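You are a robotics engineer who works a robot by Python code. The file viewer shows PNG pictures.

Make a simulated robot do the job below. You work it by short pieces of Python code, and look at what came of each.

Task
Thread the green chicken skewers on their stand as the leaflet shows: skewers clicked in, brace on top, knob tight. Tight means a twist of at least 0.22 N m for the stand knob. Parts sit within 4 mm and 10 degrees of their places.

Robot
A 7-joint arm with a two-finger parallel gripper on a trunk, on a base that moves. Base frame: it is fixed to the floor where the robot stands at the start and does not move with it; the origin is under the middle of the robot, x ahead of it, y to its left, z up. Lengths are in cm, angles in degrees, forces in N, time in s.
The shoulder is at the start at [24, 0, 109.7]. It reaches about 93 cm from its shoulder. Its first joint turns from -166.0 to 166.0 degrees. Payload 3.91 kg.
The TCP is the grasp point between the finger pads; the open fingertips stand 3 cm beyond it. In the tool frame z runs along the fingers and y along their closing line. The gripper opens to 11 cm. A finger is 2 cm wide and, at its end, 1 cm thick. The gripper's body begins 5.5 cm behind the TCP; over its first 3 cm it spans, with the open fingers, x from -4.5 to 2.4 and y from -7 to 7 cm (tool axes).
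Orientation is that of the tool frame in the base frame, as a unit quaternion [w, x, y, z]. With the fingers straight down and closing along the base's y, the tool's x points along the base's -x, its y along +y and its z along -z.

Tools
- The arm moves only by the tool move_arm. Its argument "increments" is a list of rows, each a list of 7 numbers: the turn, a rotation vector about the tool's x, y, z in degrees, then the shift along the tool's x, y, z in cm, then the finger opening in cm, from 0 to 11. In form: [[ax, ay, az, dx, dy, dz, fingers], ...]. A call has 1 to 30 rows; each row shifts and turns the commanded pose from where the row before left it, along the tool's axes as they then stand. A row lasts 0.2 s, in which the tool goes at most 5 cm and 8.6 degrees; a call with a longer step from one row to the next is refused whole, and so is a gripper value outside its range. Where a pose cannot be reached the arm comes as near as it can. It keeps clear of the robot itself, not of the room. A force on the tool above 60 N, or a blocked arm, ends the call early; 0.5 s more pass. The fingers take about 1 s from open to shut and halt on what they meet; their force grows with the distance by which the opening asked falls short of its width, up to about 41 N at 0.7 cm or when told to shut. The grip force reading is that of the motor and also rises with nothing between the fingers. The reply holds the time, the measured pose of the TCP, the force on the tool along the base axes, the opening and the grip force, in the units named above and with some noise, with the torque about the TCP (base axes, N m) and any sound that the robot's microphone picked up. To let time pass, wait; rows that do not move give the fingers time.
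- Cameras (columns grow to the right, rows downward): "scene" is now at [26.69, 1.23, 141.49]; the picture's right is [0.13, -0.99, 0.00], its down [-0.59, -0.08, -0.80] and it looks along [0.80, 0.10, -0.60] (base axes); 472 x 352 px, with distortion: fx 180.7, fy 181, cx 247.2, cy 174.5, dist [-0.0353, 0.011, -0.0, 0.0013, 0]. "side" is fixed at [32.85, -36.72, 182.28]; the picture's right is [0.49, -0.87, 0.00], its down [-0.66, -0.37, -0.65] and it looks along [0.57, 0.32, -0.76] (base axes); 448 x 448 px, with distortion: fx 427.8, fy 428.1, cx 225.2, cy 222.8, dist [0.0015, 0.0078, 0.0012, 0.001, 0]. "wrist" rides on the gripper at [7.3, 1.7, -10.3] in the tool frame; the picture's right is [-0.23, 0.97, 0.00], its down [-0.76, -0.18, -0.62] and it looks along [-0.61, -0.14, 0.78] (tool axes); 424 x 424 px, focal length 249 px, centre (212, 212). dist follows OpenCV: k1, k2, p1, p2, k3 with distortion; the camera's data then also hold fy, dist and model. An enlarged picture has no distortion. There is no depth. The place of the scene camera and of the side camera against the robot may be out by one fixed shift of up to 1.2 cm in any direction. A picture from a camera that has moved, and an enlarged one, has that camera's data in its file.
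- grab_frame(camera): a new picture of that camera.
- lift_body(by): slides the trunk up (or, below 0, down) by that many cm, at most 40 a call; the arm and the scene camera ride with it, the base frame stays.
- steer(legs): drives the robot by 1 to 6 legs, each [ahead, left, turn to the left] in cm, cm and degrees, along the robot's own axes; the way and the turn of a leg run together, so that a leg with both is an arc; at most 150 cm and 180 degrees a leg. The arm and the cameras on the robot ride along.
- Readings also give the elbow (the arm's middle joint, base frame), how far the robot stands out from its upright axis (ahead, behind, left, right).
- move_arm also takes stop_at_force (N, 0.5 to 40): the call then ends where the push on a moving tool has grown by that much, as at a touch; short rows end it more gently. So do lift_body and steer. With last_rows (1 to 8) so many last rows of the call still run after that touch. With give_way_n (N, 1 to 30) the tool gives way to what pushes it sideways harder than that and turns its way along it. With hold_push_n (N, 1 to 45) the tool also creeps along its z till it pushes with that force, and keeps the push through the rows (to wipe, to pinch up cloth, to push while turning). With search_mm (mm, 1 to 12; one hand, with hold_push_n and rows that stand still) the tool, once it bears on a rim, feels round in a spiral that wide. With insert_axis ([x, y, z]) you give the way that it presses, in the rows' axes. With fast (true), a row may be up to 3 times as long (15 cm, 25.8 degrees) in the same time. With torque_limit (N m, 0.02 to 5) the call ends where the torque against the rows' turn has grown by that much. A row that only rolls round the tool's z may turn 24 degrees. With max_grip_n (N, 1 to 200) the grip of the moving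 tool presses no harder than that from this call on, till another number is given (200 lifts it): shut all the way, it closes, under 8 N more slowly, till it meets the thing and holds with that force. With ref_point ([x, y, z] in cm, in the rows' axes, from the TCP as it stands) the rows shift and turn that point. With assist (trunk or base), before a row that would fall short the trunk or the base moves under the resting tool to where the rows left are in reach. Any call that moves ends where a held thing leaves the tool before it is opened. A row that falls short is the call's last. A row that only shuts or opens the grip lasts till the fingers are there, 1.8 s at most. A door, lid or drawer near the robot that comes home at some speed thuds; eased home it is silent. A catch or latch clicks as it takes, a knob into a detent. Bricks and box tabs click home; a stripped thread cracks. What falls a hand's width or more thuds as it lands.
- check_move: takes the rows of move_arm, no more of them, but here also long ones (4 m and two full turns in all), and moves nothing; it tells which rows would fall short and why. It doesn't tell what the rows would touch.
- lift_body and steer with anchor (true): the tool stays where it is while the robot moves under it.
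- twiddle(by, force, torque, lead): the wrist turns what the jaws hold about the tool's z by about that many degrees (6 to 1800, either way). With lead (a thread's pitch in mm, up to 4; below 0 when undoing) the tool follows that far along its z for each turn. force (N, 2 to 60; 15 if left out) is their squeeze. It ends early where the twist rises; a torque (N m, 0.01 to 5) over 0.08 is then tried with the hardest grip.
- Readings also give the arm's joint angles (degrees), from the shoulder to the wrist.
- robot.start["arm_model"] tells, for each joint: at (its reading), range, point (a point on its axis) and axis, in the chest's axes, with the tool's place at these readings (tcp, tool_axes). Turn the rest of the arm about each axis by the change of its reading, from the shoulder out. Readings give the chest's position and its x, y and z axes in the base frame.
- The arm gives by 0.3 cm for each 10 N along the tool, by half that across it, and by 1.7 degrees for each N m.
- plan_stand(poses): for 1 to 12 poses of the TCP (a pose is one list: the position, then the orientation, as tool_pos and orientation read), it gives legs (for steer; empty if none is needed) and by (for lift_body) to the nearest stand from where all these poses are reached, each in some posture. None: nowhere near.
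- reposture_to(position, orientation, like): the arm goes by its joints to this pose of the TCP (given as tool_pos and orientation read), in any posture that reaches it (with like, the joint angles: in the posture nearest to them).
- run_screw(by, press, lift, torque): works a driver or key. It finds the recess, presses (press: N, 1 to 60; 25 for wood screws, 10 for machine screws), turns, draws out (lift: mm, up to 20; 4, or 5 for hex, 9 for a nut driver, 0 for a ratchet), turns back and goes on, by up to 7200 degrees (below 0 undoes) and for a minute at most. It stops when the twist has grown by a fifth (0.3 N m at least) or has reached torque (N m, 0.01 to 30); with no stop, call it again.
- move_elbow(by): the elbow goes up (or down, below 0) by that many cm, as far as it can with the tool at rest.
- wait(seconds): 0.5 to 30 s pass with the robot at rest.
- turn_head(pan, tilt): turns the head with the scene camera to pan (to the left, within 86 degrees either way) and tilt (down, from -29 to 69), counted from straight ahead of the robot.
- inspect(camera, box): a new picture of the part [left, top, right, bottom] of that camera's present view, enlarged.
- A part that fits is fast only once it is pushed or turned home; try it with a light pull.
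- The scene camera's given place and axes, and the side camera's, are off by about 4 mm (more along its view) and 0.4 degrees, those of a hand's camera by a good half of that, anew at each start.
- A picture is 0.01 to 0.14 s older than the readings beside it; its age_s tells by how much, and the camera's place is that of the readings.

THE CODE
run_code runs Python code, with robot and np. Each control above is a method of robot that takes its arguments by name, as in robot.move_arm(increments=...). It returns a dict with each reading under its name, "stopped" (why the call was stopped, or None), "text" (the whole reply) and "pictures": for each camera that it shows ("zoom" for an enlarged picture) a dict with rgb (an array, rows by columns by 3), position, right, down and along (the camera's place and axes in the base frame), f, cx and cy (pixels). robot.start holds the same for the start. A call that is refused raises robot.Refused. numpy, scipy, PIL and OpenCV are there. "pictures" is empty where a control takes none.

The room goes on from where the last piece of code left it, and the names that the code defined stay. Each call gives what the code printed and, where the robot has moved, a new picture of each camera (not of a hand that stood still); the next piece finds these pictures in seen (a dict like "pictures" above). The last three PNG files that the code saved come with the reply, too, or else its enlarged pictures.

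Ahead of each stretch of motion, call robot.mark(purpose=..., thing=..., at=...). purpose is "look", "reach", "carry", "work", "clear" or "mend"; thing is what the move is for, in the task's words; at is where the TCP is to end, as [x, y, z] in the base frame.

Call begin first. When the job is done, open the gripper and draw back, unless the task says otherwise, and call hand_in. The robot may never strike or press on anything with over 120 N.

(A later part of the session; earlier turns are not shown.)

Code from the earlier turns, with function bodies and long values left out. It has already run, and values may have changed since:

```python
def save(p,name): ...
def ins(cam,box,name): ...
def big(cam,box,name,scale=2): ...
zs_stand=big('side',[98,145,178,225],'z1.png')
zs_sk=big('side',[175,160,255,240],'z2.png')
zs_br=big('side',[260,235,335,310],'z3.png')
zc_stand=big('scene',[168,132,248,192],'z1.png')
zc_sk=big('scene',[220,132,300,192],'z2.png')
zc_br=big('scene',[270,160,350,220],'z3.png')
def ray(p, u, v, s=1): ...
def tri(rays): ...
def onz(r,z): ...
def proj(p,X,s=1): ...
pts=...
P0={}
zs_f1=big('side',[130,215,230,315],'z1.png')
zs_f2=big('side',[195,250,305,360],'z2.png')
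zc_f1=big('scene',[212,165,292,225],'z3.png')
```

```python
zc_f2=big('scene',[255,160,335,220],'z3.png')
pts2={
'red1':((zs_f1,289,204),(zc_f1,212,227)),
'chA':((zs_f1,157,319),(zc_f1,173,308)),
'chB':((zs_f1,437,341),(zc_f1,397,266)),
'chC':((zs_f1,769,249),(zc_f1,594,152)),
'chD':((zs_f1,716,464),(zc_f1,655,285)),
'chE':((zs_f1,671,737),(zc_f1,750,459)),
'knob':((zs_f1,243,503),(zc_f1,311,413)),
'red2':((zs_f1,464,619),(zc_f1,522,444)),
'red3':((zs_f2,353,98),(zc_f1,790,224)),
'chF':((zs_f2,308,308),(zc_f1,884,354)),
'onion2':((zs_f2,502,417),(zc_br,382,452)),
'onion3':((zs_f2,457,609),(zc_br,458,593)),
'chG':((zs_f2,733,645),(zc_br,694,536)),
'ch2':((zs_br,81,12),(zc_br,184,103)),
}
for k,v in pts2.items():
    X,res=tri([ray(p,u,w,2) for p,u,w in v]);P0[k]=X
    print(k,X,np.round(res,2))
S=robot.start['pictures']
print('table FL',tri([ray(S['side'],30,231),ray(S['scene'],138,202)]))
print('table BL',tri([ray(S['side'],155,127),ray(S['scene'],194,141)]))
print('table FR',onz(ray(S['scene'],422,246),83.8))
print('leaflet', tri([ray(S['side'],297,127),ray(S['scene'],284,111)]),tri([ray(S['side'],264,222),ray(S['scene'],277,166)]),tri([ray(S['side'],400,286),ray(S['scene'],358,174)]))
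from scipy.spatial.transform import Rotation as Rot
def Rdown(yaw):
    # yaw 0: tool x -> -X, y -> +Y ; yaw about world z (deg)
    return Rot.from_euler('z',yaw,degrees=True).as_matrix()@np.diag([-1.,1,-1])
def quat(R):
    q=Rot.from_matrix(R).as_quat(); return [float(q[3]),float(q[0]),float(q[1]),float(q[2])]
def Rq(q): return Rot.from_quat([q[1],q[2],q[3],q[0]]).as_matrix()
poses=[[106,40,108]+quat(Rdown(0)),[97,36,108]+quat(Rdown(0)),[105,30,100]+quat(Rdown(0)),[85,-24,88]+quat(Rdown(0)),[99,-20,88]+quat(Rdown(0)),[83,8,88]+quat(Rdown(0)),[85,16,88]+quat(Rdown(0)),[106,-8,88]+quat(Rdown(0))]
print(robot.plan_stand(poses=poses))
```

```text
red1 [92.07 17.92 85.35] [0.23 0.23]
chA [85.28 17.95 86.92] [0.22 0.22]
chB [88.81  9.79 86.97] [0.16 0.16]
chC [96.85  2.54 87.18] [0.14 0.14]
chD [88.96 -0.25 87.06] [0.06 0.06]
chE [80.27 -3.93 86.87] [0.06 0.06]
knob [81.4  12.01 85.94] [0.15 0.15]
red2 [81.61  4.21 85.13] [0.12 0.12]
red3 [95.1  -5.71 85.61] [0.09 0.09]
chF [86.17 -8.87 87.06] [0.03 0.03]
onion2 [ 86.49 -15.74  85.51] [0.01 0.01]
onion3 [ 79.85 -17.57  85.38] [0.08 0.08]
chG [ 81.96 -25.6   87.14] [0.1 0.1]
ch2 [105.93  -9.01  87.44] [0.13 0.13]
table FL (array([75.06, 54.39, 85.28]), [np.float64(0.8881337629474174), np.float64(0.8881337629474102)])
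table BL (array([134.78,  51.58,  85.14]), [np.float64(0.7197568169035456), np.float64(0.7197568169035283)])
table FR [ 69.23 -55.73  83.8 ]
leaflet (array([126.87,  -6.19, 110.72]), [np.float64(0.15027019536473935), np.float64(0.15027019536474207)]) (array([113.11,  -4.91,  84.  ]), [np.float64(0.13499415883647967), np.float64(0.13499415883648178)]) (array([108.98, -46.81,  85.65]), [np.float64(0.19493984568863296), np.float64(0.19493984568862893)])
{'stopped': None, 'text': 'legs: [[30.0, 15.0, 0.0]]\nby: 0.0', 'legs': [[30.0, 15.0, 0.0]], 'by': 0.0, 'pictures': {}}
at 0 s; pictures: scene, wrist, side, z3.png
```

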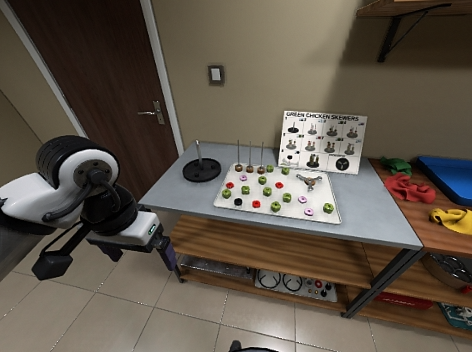

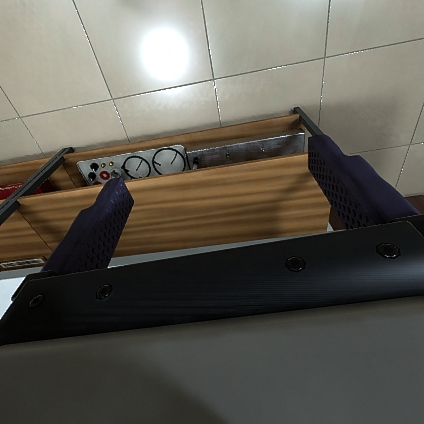

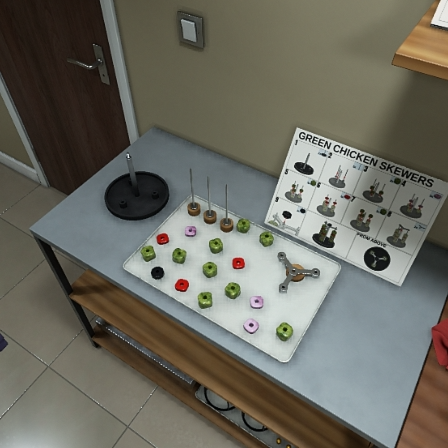

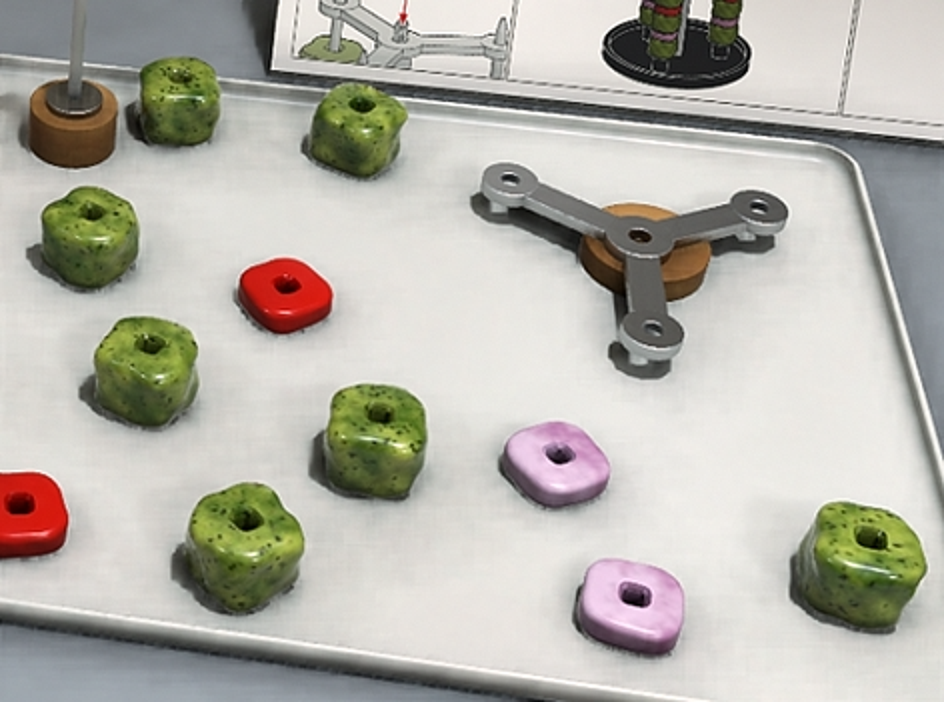

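```python
AM=robot.start['arm_model']
q0=np.array(AM['at']);rng=np.array(AM['range']);JP=np.array(AM['point']);JA=np.array(AM['axis']);JA/=np.linalg.norm(JA,axis=1)[:,None]
def fk(q,full=False):
    R=np.eye(3);t=np.zeros(3);pts=[]
    for i in range(7):
        pts.append(R@JP[i]+t)
        Ri=Rot.from_rotvec(JA[i]*np.radians(q[i]-q0[i])).as_matrix()
        ti=JP[i]-Ri@JP[i]
        t=R@ti+t;R=R@Ri
    p=R@np.array(AM['tcp'])+t;Rt=R@np.array(AM['tool_axes']).T
    return (p,Rt,pts) if full else (p,Rt)
from scipy.optimize import least_squares
def ik(p,R,qi,chest,w=0.02):
    def f(q):
        pp,RR=fk(q)
        return np.r_[(pp+chest-p),30*Rot.from_matrix(RR@R.T).as_rotvec(),w*(q-qi)/10]
    s=least_squares(f,np.clip(qi,rng[:,0]+.1,rng[:,1]-.1),bounds=(rng[:,0],rng[:,1]))
    return s.x,np.linalg.norm(s.fun[:6])
for dz in (0,7):
  for bx,by in ((30,15),(32,12)):
    chest=np.array([13.98+bx,by,109.67+dz])
    print('dz',dz,bx,by)
    q=q0.copy()
    for p,yaw in (([105,16,108],0),([106,16,100],0),([106,40,108],0),([97,36,108],0),([85,18,88],0),([85,18,108],0),([80,-4,88],0),([82,-25,88],0),([99,-20,88],0),([106,-8,88],0),([90,10,108],0)):
        q,e=ik(np.array(p,float),Rdown(yaw),q,chest)
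        print(p,np.round(q),round(e,2),np.round(fk(q,True)[2][3]+chest))
```

```text
dz 0 30 15
[105, 16, 108] [ -49.  101.   72.   94. -102. -107.  -48.] 0.0 [ 80.  39. 118.]
[106, 16, 100] [ -50.   95.   79.   97.  -96. -101.  -48.] 0.0 [ 80.  40. 113.]
[106, 40, 108] [ -65.  100.   73.   77.  -96. -108.  -15.] 0.0 [ 72.  45. 117.]
[97, 36, 108] [ -76.   98.   69.  101. -103. -109.  -28.] 0.0 [ 65.  49. 116.]
[85, 18, 88] [-76.  82.  89. 140. -85. -97. -64.] 0.0 [ 66.  49. 105.]
[85, 18, 108] [ -71.   98.   59.  131. -117. -107.  -66.] 0.0 [ 68.  48. 116.]
[80, -4, 88] [ -33.   84.   90.  138.  -86.  -95. -105.] 0.0 [ 86.  32. 106.]
[82, -25, 88] [   2.   85.   88.  106.  -86.  -94. -108.] 0.0 [ 90.  10. 107.]
[99, -20, 88] [ -6.  86.  87.  87. -86. -92. -81.] 0.0 [ 90.  15. 107.]
[106, -8, 88] [-20.  86.  87.  88. -86. -92. -67.] 0.0 [ 89.  24. 107.]
[90, 10, 108] [ -52.   95.   61.  122. -111. -111.  -75.] 0.0 [ 78.  41. 114.]
dz 0 32 12
[105, 16, 108] [ -55.  101.   71.   98. -104. -107.  -47.] 0.0 [ 79.  39. 117.]
[106, 16, 100] [ -55.   95.   78.  101.  -97. -101.  -47.] 0.0 [ 79.  39. 113.]
[106, 40, 108] [ -69.  100.   73.   78.  -97. -108.  -12.] 0.0 [ 72.  44. 117.]
[97, 36, 108] [ -81.   98.   69.  101. -103. -109.  -24.] 0.0 [ 65.  47. 116.]
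[85, 18, 88] [-83.  82.  90. 143. -85. -97. -59.] 0.0 [ 64.  47. 105.]
[85, 18, 108] [ -79.   98.   58.  133. -119. -107.  -61.] 0.0 [ 66.  46. 116.]
[80, -4, 88] [ -39.   83.   90.  144.  -86.  -95. -105.] 0.0 [ 86.  32. 105.]
[82, -25, 88] [  -2.   84.   88.  114.  -86.  -94. -112.] 0.0 [ 92.  10. 106.]
[99, -20, 88] [-11.  85.  88.  96. -86. -93. -84.] 0.0 [ 92.  15. 107.]
[106, -8, 88] [-26.  86.  88.  95. -86. -93. -69.] 0.0 [ 90.  24. 107.]
[90, 10, 108] [ -58.   94.   59.  126. -112. -112.  -74.] 0.0 [ 78.  41. 114.]
dz 7 30 15
[105, 16, 108] [ -50.   93.   76.   98.  -96. -104.  -50.] 0.0 [ 80.  40. 120.]
[106, 16, 100] [-50.  88.  82.  99. -89. -98. -49.] 0.0 [ 80.  40. 116.]
[106, 40, 108] [ -66.   93.   76.   82.  -91. -104.  -16.] 0.0 [ 72.  46. 120.]
[97, 36, 108] [ -78.   91.   74.  105.  -96. -105.  -29.] 0.0 [ 65.  49. 119.]
[85, 18, 88] [-78.  73. 100. 138. -72. -96. -61.] 0.0 [ 65.  48. 106.]
[85, 18, 108] [ -72.   90.   67.  136. -107. -106.  -67.] 0.0 [ 68.  48. 118.]
[80, -4, 88] [ -35.   71.   98.  136.  -71.  -98. -101.] 0.0 [ 84.  32. 104.]
[82, -25, 88] [   2.   73.   89.  105.  -74.  -95. -105.] 0.0 [ 88.  11. 106.]
[99, -20, 88] [ -5.  76.  87.  86. -76. -92. -80.] 0.0 [ 89.  15. 108.]
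[106, -8, 88] [-20.  76.  87.  86. -76. -92. -66.] 0.0 [ 88.  23. 108.]
[90, 10, 108] [ -52.   85.   67.  127. -100. -111.  -76.] 0.0 [ 78.  42. 115.]
dz 7 32 12
[105, 16, 108] [ -55.   93.   75.  102.  -96. -104.  -48.] 0.0 [ 79.  40. 119.]
[106, 16, 100] [-56.  87.  82. 103. -89. -98. -47.] 0.0 [ 79.  40. 115.]
[106, 40, 108] [ -70.   93.   76.   83.  -92. -104.  -13.] 0.0 [ 71.  45. 120.]
[97, 36, 108] [ -82.   91.   73.  106.  -96. -106.  -25.] 0.0 [ 64.  47. 118.]
[85, 18, 88] [-85.  74. 101. 141. -71. -96. -56.] 0.0 [ 62.  46. 106.]
[85, 18, 108] [ -79.   90.   67.  139. -108. -105.  -62.] 0.0 [ 66.  47. 118.]
[80, -4, 88] [ -42.   70.  100.  142.  -69. -100. -101.] 0.0 [ 83.  32. 104.]
[82, -25, 88] [  -3.   71.   90.  112.  -72.  -98. -108.] 0.0 [ 90.  10. 105.]
[99, -20, 88] [-11.  74.  87.  94. -74. -94. -82.] 0.0 [ 91.  15. 107.]
[106, -8, 88] [-26.  75.  88.  93. -75. -93. -67.] 0.0 [ 89.  24. 108.]
[90, 10, 108] [ -58.   84.   66.  131. -102. -112.  -74.] 0.0 [ 78.  41. 114.]
at 0 s; pictures: none, as the robot has not moved
```

```python
LOG=[]
def brief(r):
    print({k:r[k] for k in ('stopped','time','tool_pos','orientation','force','wrist_torque','grip_width','finger_force','joint angles','elbow','chest position','robot x, y, heading') if k in r})
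    extra=[l for l in r['text'].split('\n') if not any(l.startswith(k) for k in ('time','tool_pos','orientation','force:','wrist_torque','grip_width','finger_force','joint angles','elbow','trunk travel','robot x','stands out','chest','head pan'))]
    if extra: print('  >>',extra)
robot.mark(purpose='reach',thing='first skewer',at=[71,34,112])
r=robot.lift_body(by=5.5);brief(r)
r=robot.steer(legs=[[28,10,0]]);brief(r)
last=r
```

```text
{'stopped': None, 'time': 1.3, 'tool_pos': [42.82, 24.09, 111.94], 'orientation': [0.0, 0.0, 1.0, 0.0], 'force': [0.4, -0.9, 0.4], 'wrist_torque': [0.0, 0.04, 0.0], 'grip_width': 11.02, 'finger_force': 0.1, 'joint angles': [-113.4, 88.0, 56.5, 133.2, -112.9, -115.2, -24.3], 'elbow': [12.35, 34.25, 115.96], 'chest position': [13.95, -0.06, 115.25], 'robot x, y, heading': [-0.07, -0.38, 0.0]}
{'stopped': None, 'time': 3.6, 'tool_pos': [71.18, 33.92, 111.99], 'orientation': [-0.001, -0.002, 1.0, 0.0], 'force': [-0.2, 0.8, 0.2], 'wrist_torque': [-0.01, 0.03, 0.0], 'grip_width': 11.02, 'finger_force': 0.1, 'joint angles': [-113.4, 88.1, 56.5, 133.1, -112.9, -115.2, -24.3], 'elbow': [40.92, 44.14, 116.0], 'chest position': [42.48, 9.71, 115.27], 'robot x, y, heading': [28.37, 9.95, 0.1]}
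at 4 s; pictures: scene, wrist, side
```

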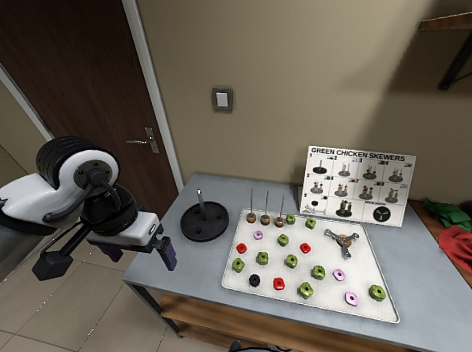

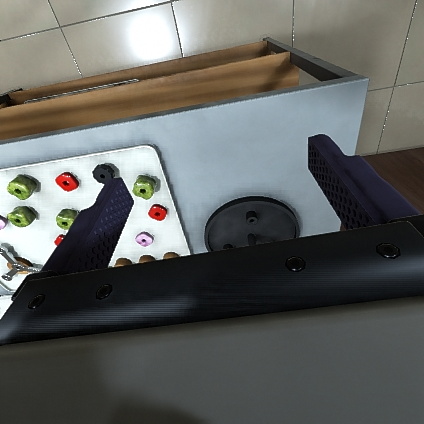

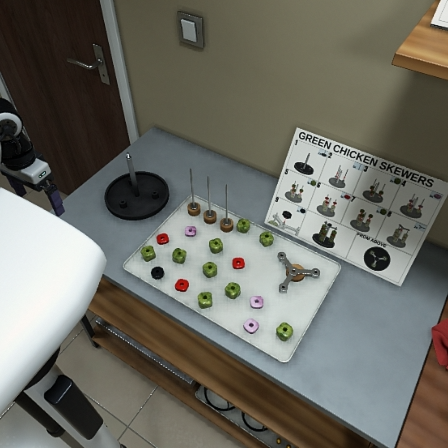

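```python
def state():
    r=robot.grab_frame(camera='wrist');return r
r=state();print(r.keys());print(r['text'])
c1_stand=big('scene',[168,185,248,245],'z1.png')
c1_sk=big('scene',[228,185,308,245],'z2.png')
w1_a=big('wrist',[100,150,290,275],'z3.png')
print({a:b for a,b in w1_a.items() if a!='rgb'})
```

```text
dict_keys(['stopped', 'text', 'taken', 'pictures'])
taken
{'position': array([ 63.85,  35.5 , 122.1 ]), 'right': array([ 0.23,  0.97, -0.  ]), 'down': array([ 0.76, -0.18,  0.62]), 'along': array([ 0.61, -0.14, -0.78]), 'f': 555.5, 'cx': 249.9, 'cy': 210.9, 'age_s': 0.032}
at 4 s; pictures: z1.png, z2.png, z3.png
```

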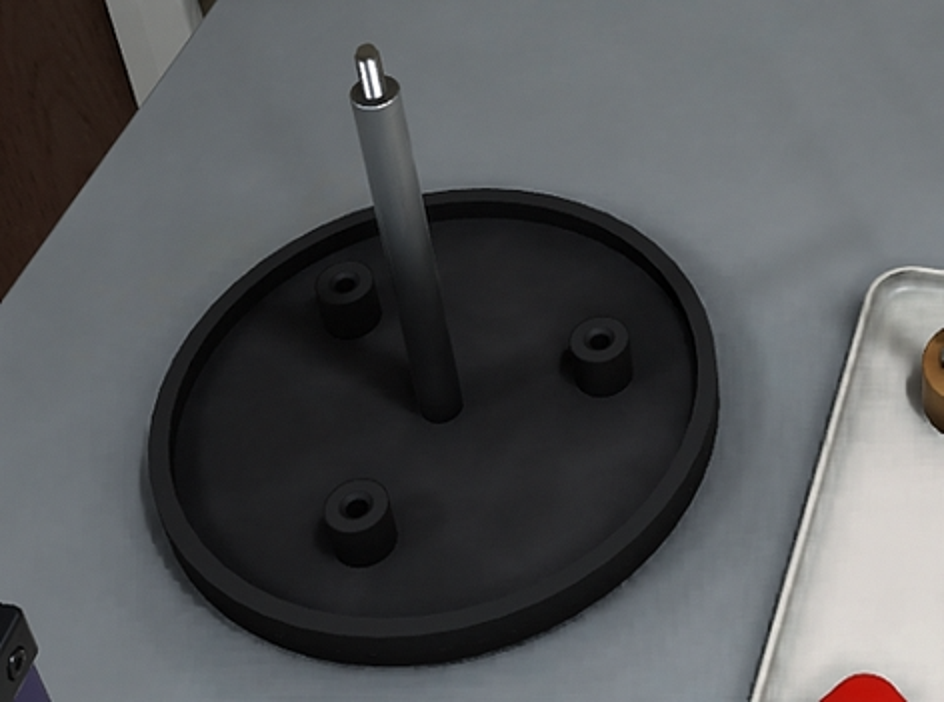

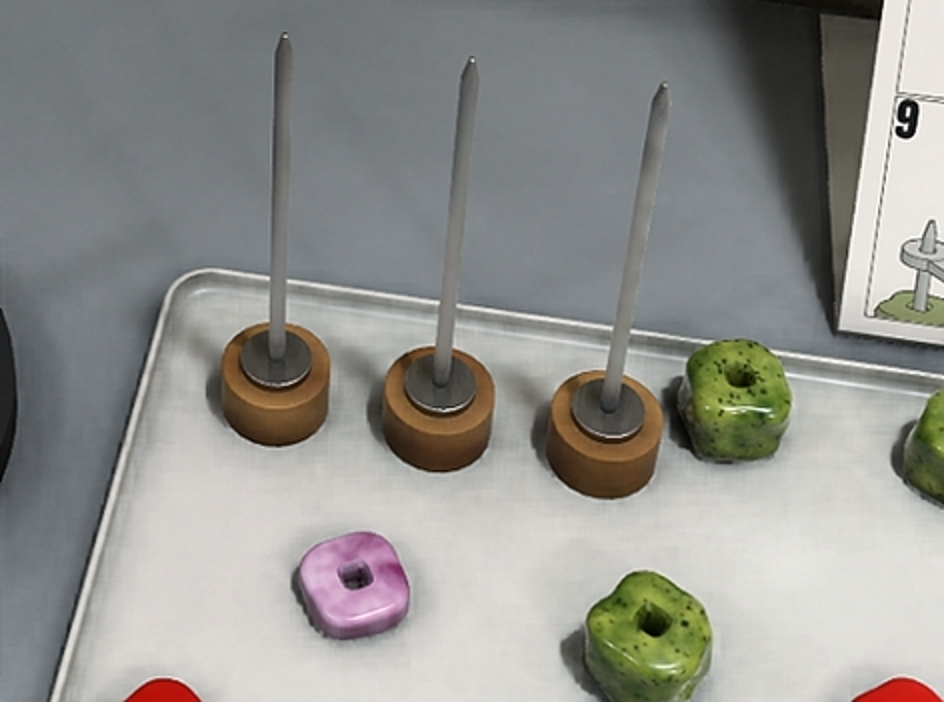

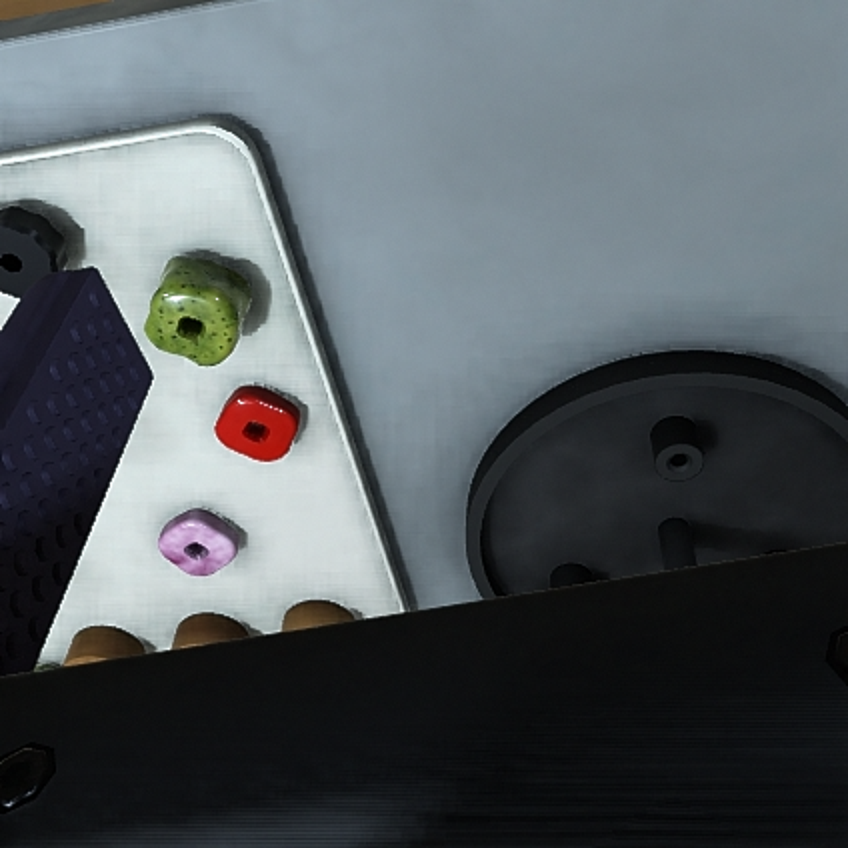

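```python
c1_f1=big('scene',[225,225,335,307],'z1.png')
c1_f2=big('scene',[290,222,405,308],'z2.png')
w1_b=big('wrist',[0,155,130,285],'z3.png')
```

```text
at 4 s; pictures: z1.png, z2.png, z3.png
```

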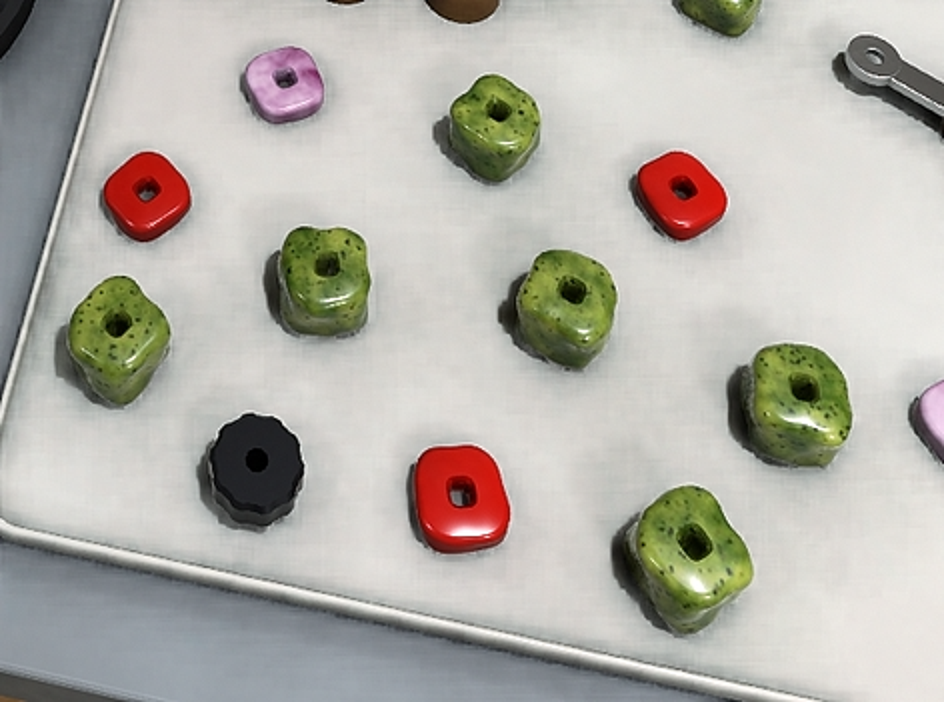

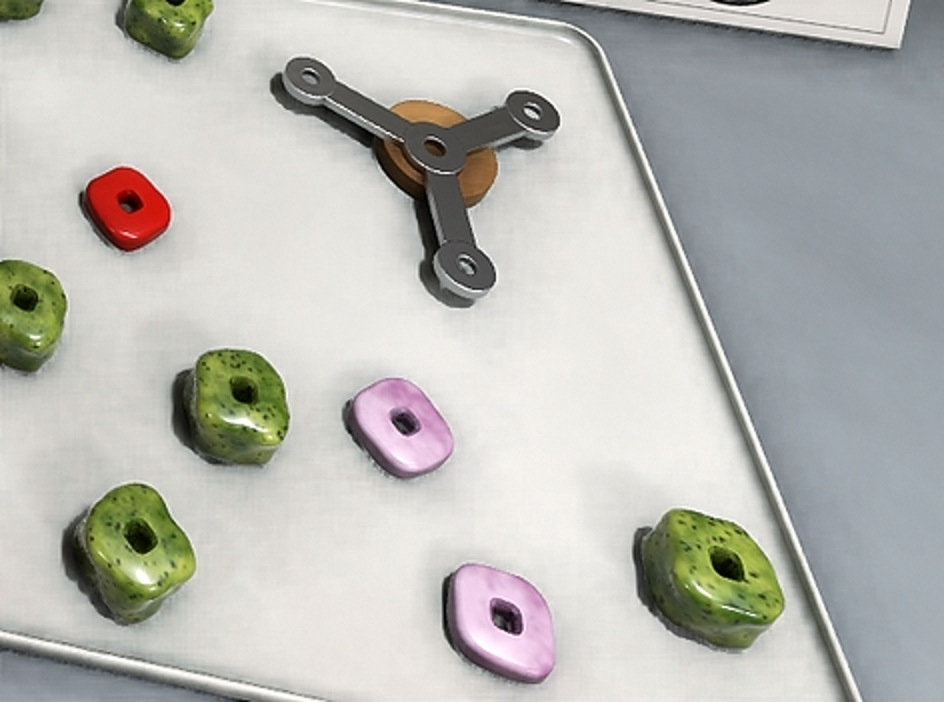

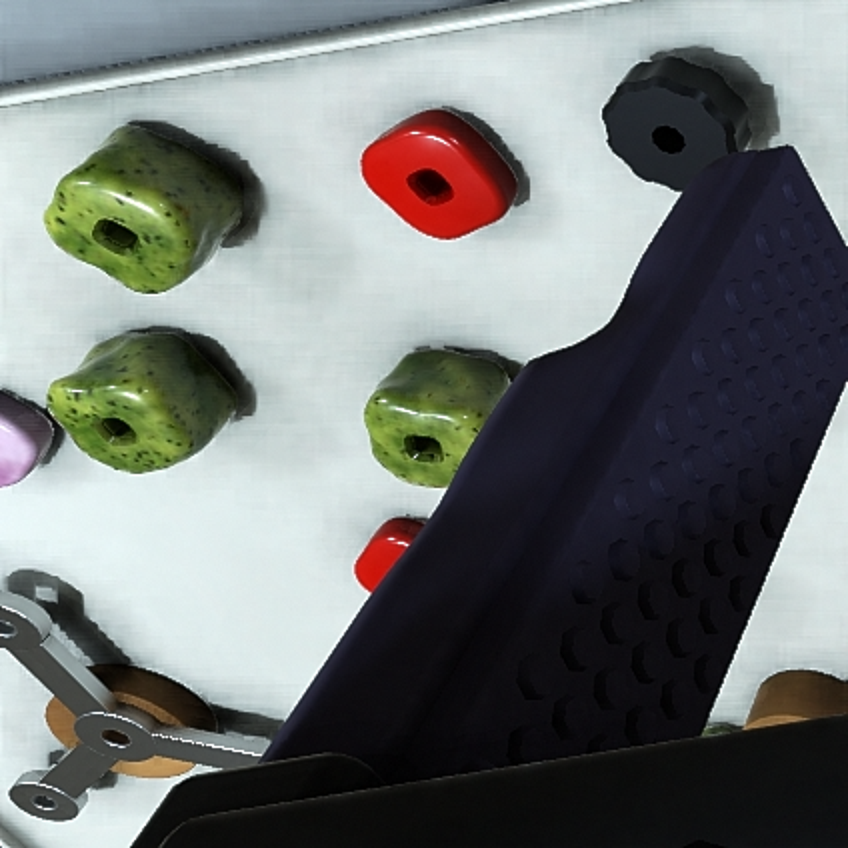

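```python
def cur():
    return np.array(last['tool_pos'],float),Rq(last['orientation'])
def yaw_of(R):
    return float(np.degrees(np.arctan2(-R[1,0],-R[0,0])))
def smooth_poly(pts,rad):
    # polyline with corners rounded by quadratic beziers; returns dense points and waypoint-parameter
    pts=[np.array(p,float) for p in pts];out=[pts[0]]
    if np.isscalar(rad): rad=[rad]*(len(pts)-2)
    for i in range(1,len(pts)-1):
        a,b,c=pts[i-1],pts[i],pts[i+1]
        la=np.linalg.norm(b-a);lc=np.linalg.norm(c-b)
        ra=min(rad[i-1],la*(0.999 if i==1 else 0.5));rc=min(rad[i-1],lc*(0.999 if i==len(pts)-2 else 0.5))
        s=b+(a-b)/la*ra;e=b+(c-b)/lc*rc
        for t in np.linspace(0,1,25): out.append((1-t)**2*s+2*t*(1-t)*b+t*t*e)
    out.append(pts[-1]);return np.array(out)
def plan(way,R1=None,grip=None,g0=None,rad=4,vmax=4.6,acc=1.6,rot=(0,1),gr=(0,1),wmax=7.8,start=None,v_end=0.5,v0=0.5):
    p0,R0=start if start is not None else cur()
    if R1 is None: R1=R0
    D=smooth_poly([p0]+list(way),rad)
    s=np.r_[0,np.cumsum(np.linalg.norm(np.diff(D,axis=0),axis=1))];L=max(s[-1],1e-6)
    rv=Rot.from_matrix(R0.T@R1).as_rotvec();ang=np.degrees(np.linalg.norm(rv))
    ss=np.linspace(0,L,600)
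    v=np.minimum(vmax,np.minimum(np.sqrt(v0**2+2*acc*ss),np.sqrt(v_end**2+2*acc*(L-ss))))
    def fr(x,rg):
        t=np.clip((x/L-rg[0])/(rg[1]-rg[0]),0,1);return 0.5*t+0.5*t*t*(3-2*t)
    da=np.gradient(fr(ss,rot),ss)*ang
    v=np.minimum(v,wmax/np.maximum(da,1e-6))
    T=np.r_[0,np.cumsum(np.diff(ss)/(0.5*(v[1:]+v[:-1])))]
    n=max(1,int(np.ceil(T[-1])))
    sk=np.interp(np.linspace(0,T[-1],n+1)[1:],T,ss)
    if g0 is None: g0=GRIP
    if grip is None: grip=g0
    out=[]
    for x in sk:
        p=np.array([np.interp(x,s,D[:,j]) for j in range(3)])
        R=R0@Rot.from_rotvec(rv*fr(x,rot)).as_matrix()
        g=g0+(grip-g0)*np.clip((x/L-gr[0])/(gr[1]-gr[0]),0,1)
        out.append((p,R,float(g)))
    return out
def rows_of(poses,start=None):
    p,R=start if start is not None else cur();rows=[]
    for pp,RR,g in poses:
        w=np.degrees(Rot.from_matrix(R.T@RR).as_rotvec());d=R.T@(pp-p)
        rows.append([round(float(x),4) for x in (*w,*d,g)]);p,R=pp,RR
    return rows
GRIP=11.0
def run(poses,verbose=True,**kw):
    global last,GRIP
    rows=rows_of(poses)
    assert len(rows)<=30,len(rows)
    r=robot.move_arm(increments=rows,**kw);last=r;GRIP=poses[-1][2]
    if verbose:
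        brief(r);print('   rows',len(rows),'err',np.array(r['tool_pos'])-poses[-1][0],'rot err',np.degrees(Rot.from_matrix(Rq(r['orientation'])@poses[-1][1].T).as_rotvec()))
    return r
def chk(poses):
    print(robot.check_move(increments=rows_of(poses))['text'])
ps=plan([[100,17.5,111],[105.7,15.7,107.5]],Rdown(0),grip=3.6,rad=6)
for p in ps: print(p[0],round(p[2],1))
chk(ps)
robot.mark(purpose='reach',thing='first skewer',at=[105.7,15.7,99.5])
r=run(ps)
```

```text
[ 72.3   33.28 111.95] 10.8
[ 74.79  31.86 111.87] 10.2
[ 78.54  29.73 111.74] 9.4
[ 82.51  27.46 111.6 ] 8.6
[ 86.49  25.2  111.46] 7.7
[ 90.46  22.94 111.33] 6.9
[ 94.43  20.67 111.19] 6.0
[ 98.44  18.54 110.69] 5.2
[102.21  16.9  109.41] 4.4
[104.64  16.04 108.15] 3.8
[105.7  15.7 107.5] 3.6
every row is in reach
{'stopped': None, 'time': 6.3, 'tool_pos': [105.59, 15.76, 107.48], 'orientation': [-0.001, 0.001, 1.0, 0.001], 'force': [-0.5, 0.2, 0.3], 'wrist_torque': [0.01, 0.0, 0.0], 'grip_width': 3.56, 'finger_force': 0.0, 'joint angles': [-53.5, 105.5, 86.3, 91.8, -105.6, -93.3, -39.0], 'elbow': [75.69, 35.48, 124.96], 'chest position': [42.49, 9.72, 115.23], 'robot x, y, heading': [28.42, 9.96, 0.1]}
  >> ["joints allow a turn about the tool's z of: [210.0, -140.0]"]
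   rows 11 err [-0.11  0.06 -0.02] rot err [ 0.11  0.11 -0.11]
at 6 s; pictures: scene, wrist, side
```

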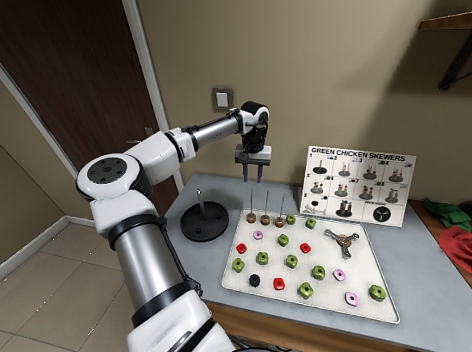

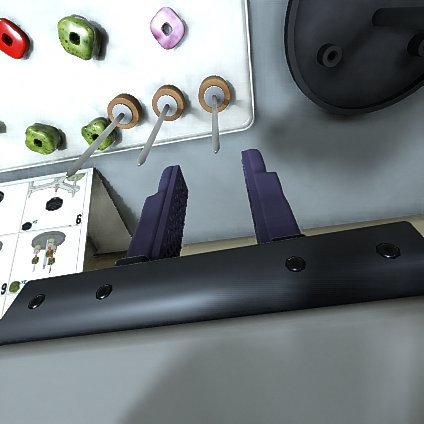

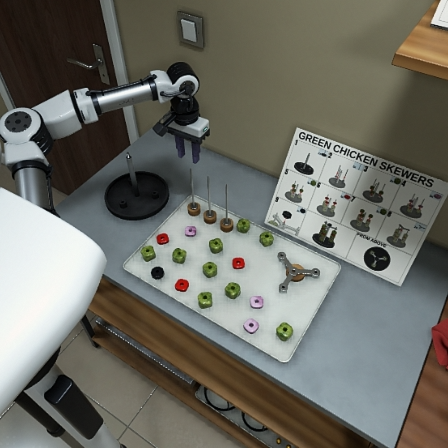

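```python
pose2=cur()
w2_a=big('wrist',[50,0,250,200],'z1.png')
w2_b=big('wrist',[294,0,424,130],'z2.png')
w2_c=big('wrist',[145,120,295,270],'z3.png')
for z in (w2_a,w2_b,w2_c): print(z['position'],repr(z['along'].tolist()),z['f'],z['cx'],z['cy'])
```

```text
[ 98.44  17.33 117.66] [0.6053, -0.1398, -0.7835] 527.8 343.4 449.4
[ 98.44  17.33 117.66] [0.6053, -0.1398, -0.7835] 812.0 -267.4 691.4
[ 98.44  17.33 117.66] [0.6053, -0.1398, -0.7835] 703.7 189.4 260.1
at 6 s; pictures: z1.png, z2.png, z3.png
```

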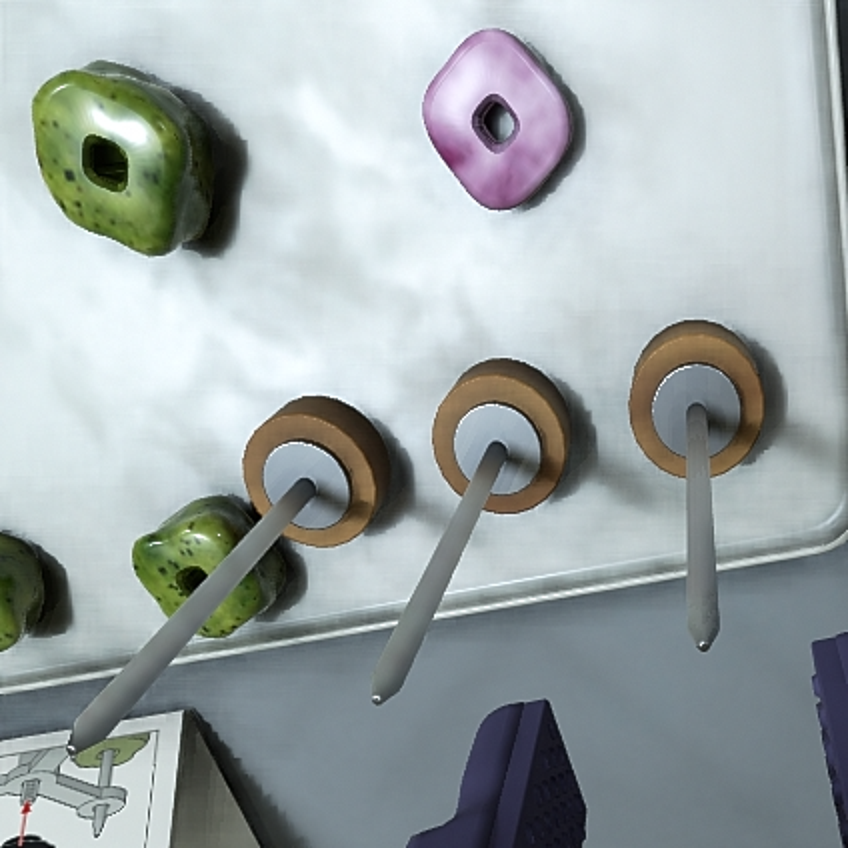

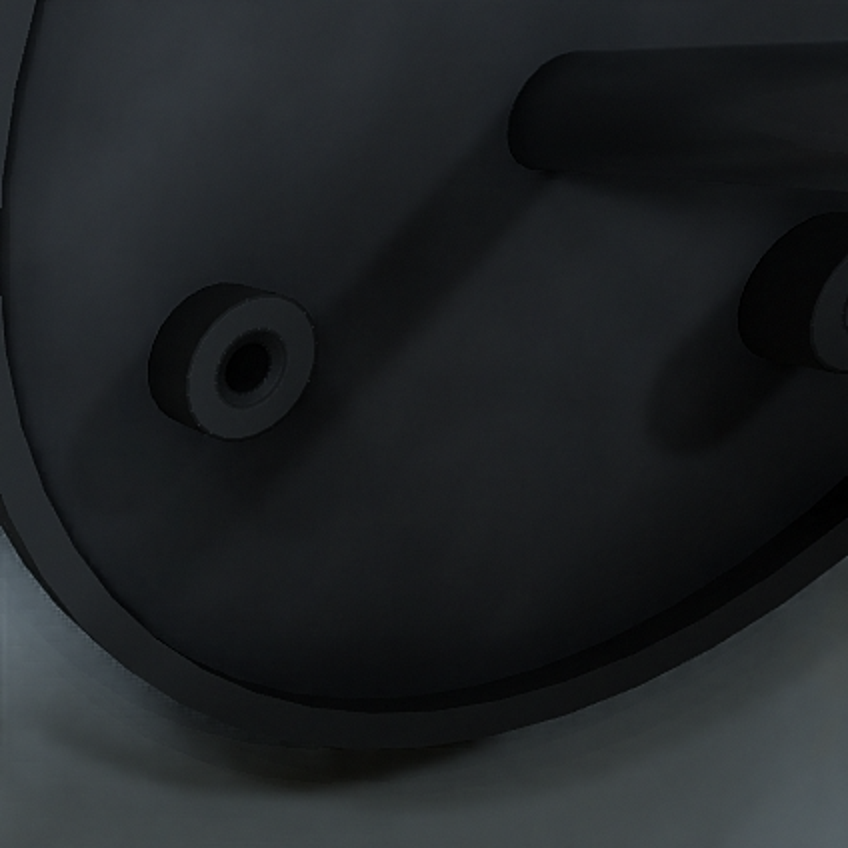

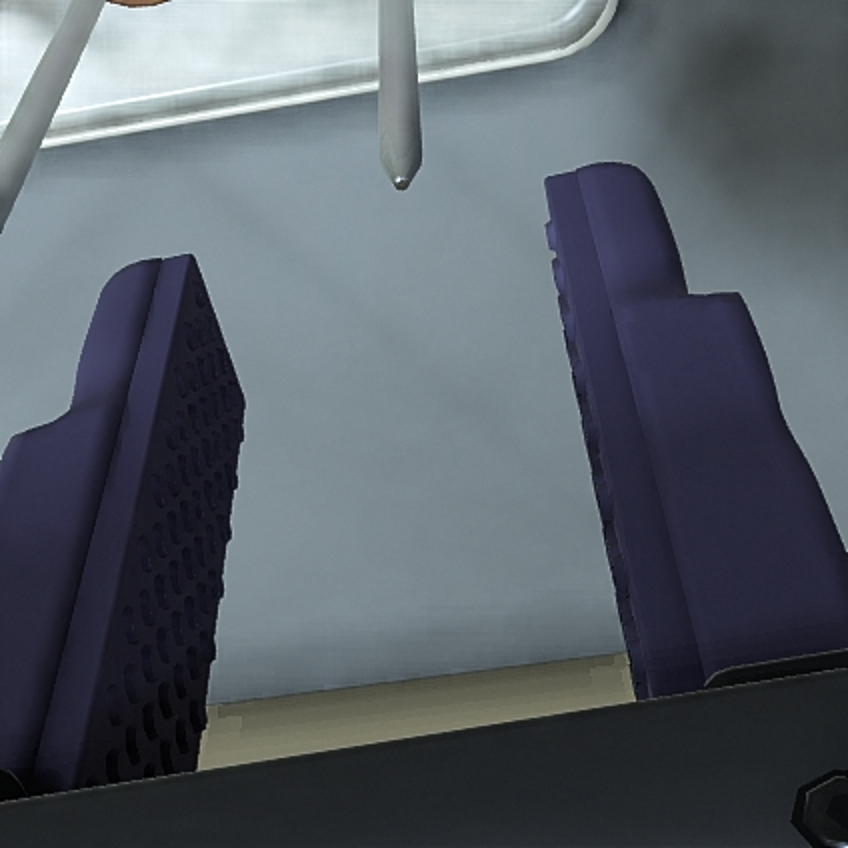

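```python
s2_a=big('side',[150,110,230,190],'z1.png')
c2_a=big('scene',[215,142,295,202],'z2.png')
w2_d=big('wrist',[0,0,160,160],'z3.png')
```

```text
at 6 s; pictures: z1.png, z2.png, z3.png
```

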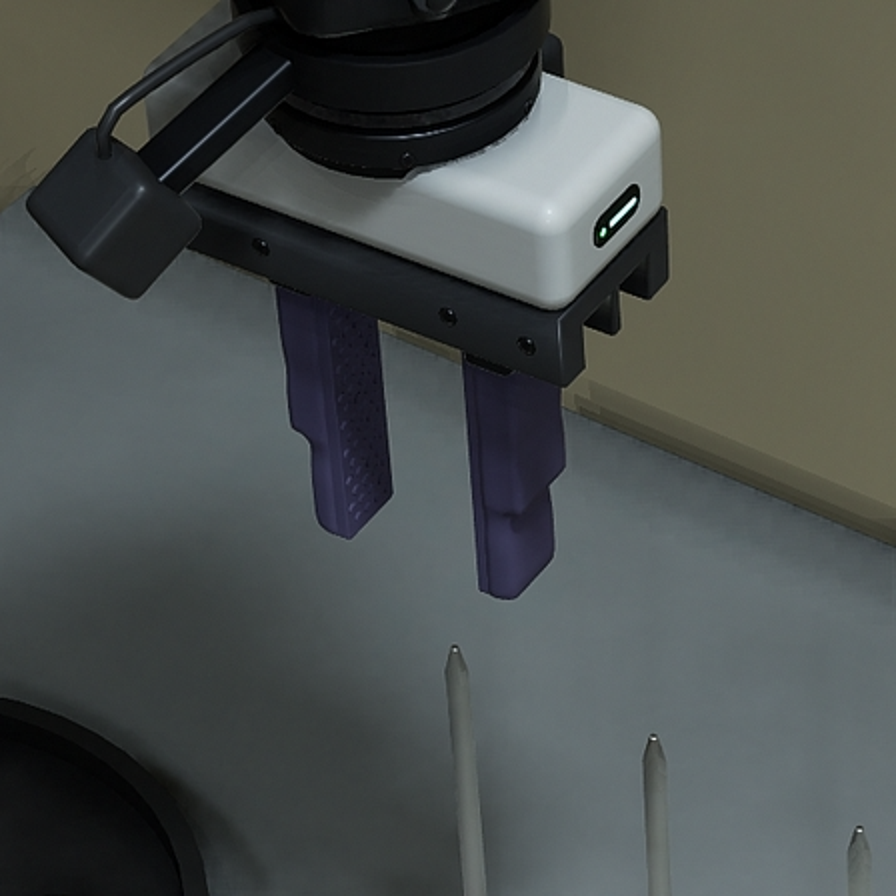

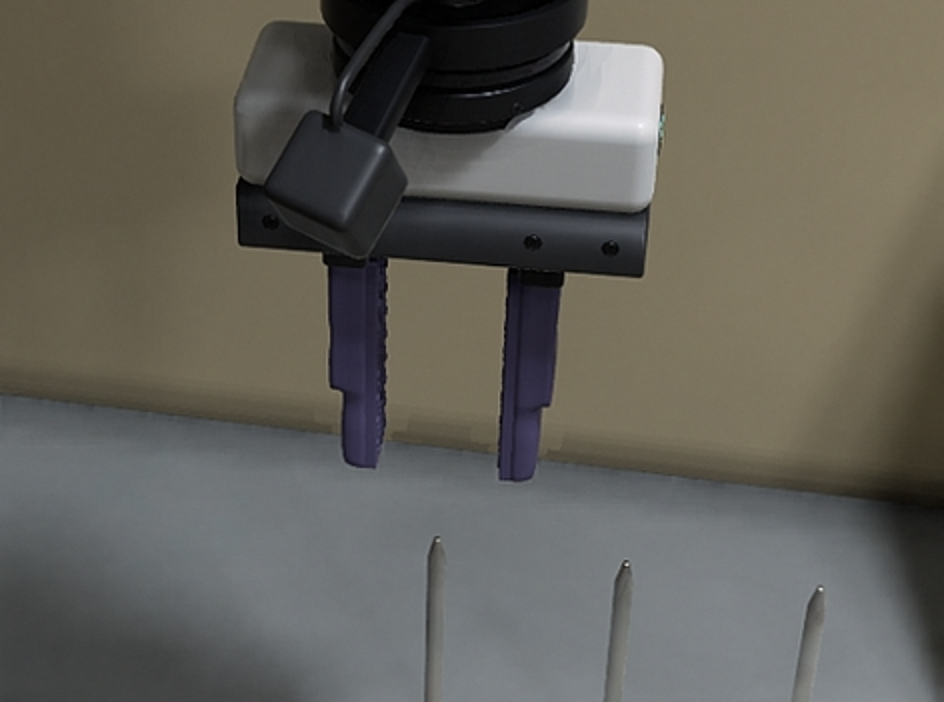

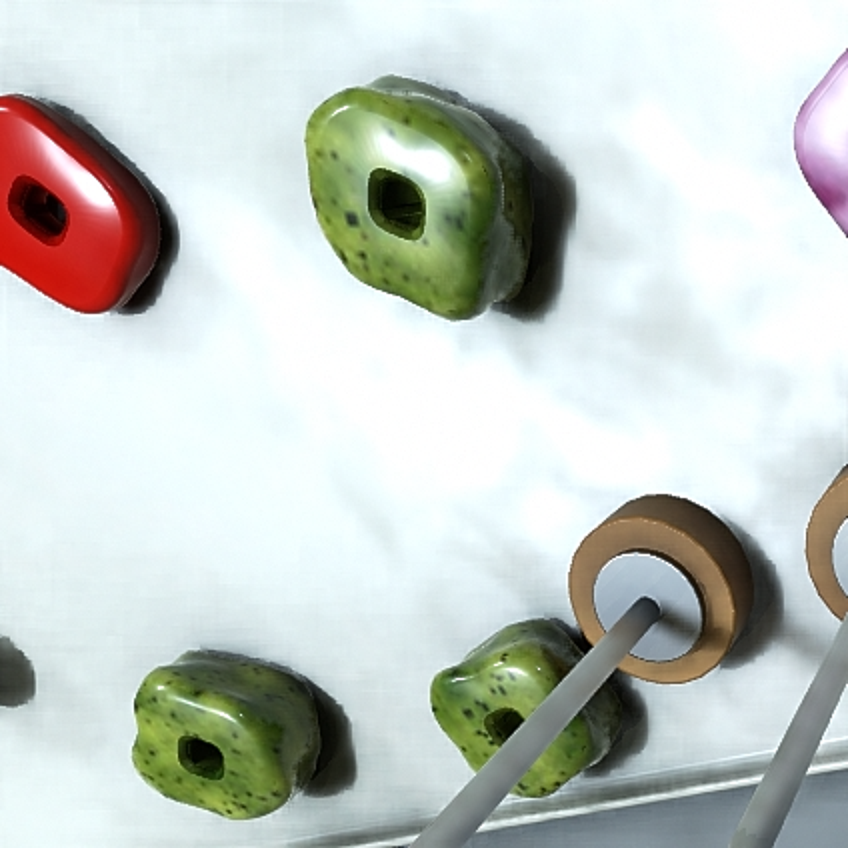

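```python
for i in range(3):
    p=robot.grab_frame(camera='wrist')['pictures']['wrist'];print(p['position'],p['along'].tolist(),p['right'].tolist())
print(seen['wrist']['position'],seen['scene']['position'],c1_stand['position'],c2_a['position'],c1_stand['along'].tolist(),c2_a['along'].tolist(),zc_stand['along'].tolist())
print(last['text'])
p,R=fk(np.array(last['joint angles']));print(p+np.array(last['chest position']),last['chest axes'])
w2_e=big('wrist',[0,210,214,424],'z1.png')
w2_f=big('wrist',[250,150,424,324],'z2.png')
```

```text
[ 98.44  17.33 117.66] [0.6053, -0.1398, -0.7835] [0.2279, 0.9736, 0.0023]
[ 98.44  17.33 117.66] [0.6053, -0.1398, -0.7835] [0.2279, 0.9736, 0.0023]
[ 98.44  17.33 117.66] [0.6053, -0.1398, -0.7835] [0.2279, 0.9736, 0.0023]
[ 98.44  17.33 117.66] [ 55.05  11.13 147.  ] [ 55.04  11.12 147.04] [ 55.05  11.13 147.  ] [0.7947, 0.1033, -0.5982] [0.7949, 0.1033, -0.5979] [0.7952, 0.1011, -0.5979]
time: 6.3
tool_pos: [105.59, 15.76, 107.48]
orientation: [-0.001, 0.001, 1.0, 0.001]
force: [-0.5, 0.2, 0.3]
wrist_torque: [0.01, 0.0, 0.0]
grip_width: 3.56
finger_force: 0.0
joint angles: [-53.5, 105.5, 86.3, 91.8, -105.6, -93.3, -39.0]
elbow: [75.69, 35.48, 124.96]
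joints allow a turn about the tool's z of: [210.0, -140.0]
trunk travel left (down, up): [-66.7, 1.5]
robot x, y, heading: [28.42, 9.96, 0.1]
stands out: [82.5, 34.0, 34.0, 34.0]
chest position: [42.49, 9.72, 115.23]
chest axes: [[1.0, 0.0029, 0.0], [-0.0029, 1.0, -0.0001], [0.0, 0.0001, 1.0]]
head pan, tilt: [7.2, 36.7]
[105.82  15.46 107.45] [[1.0, 0.0029, 0.0], [-0.0029, 1.0, -0.0001], [0.0, 0.0001, 1.0]]
at 6 s; pictures: z1.png, z2.png
```

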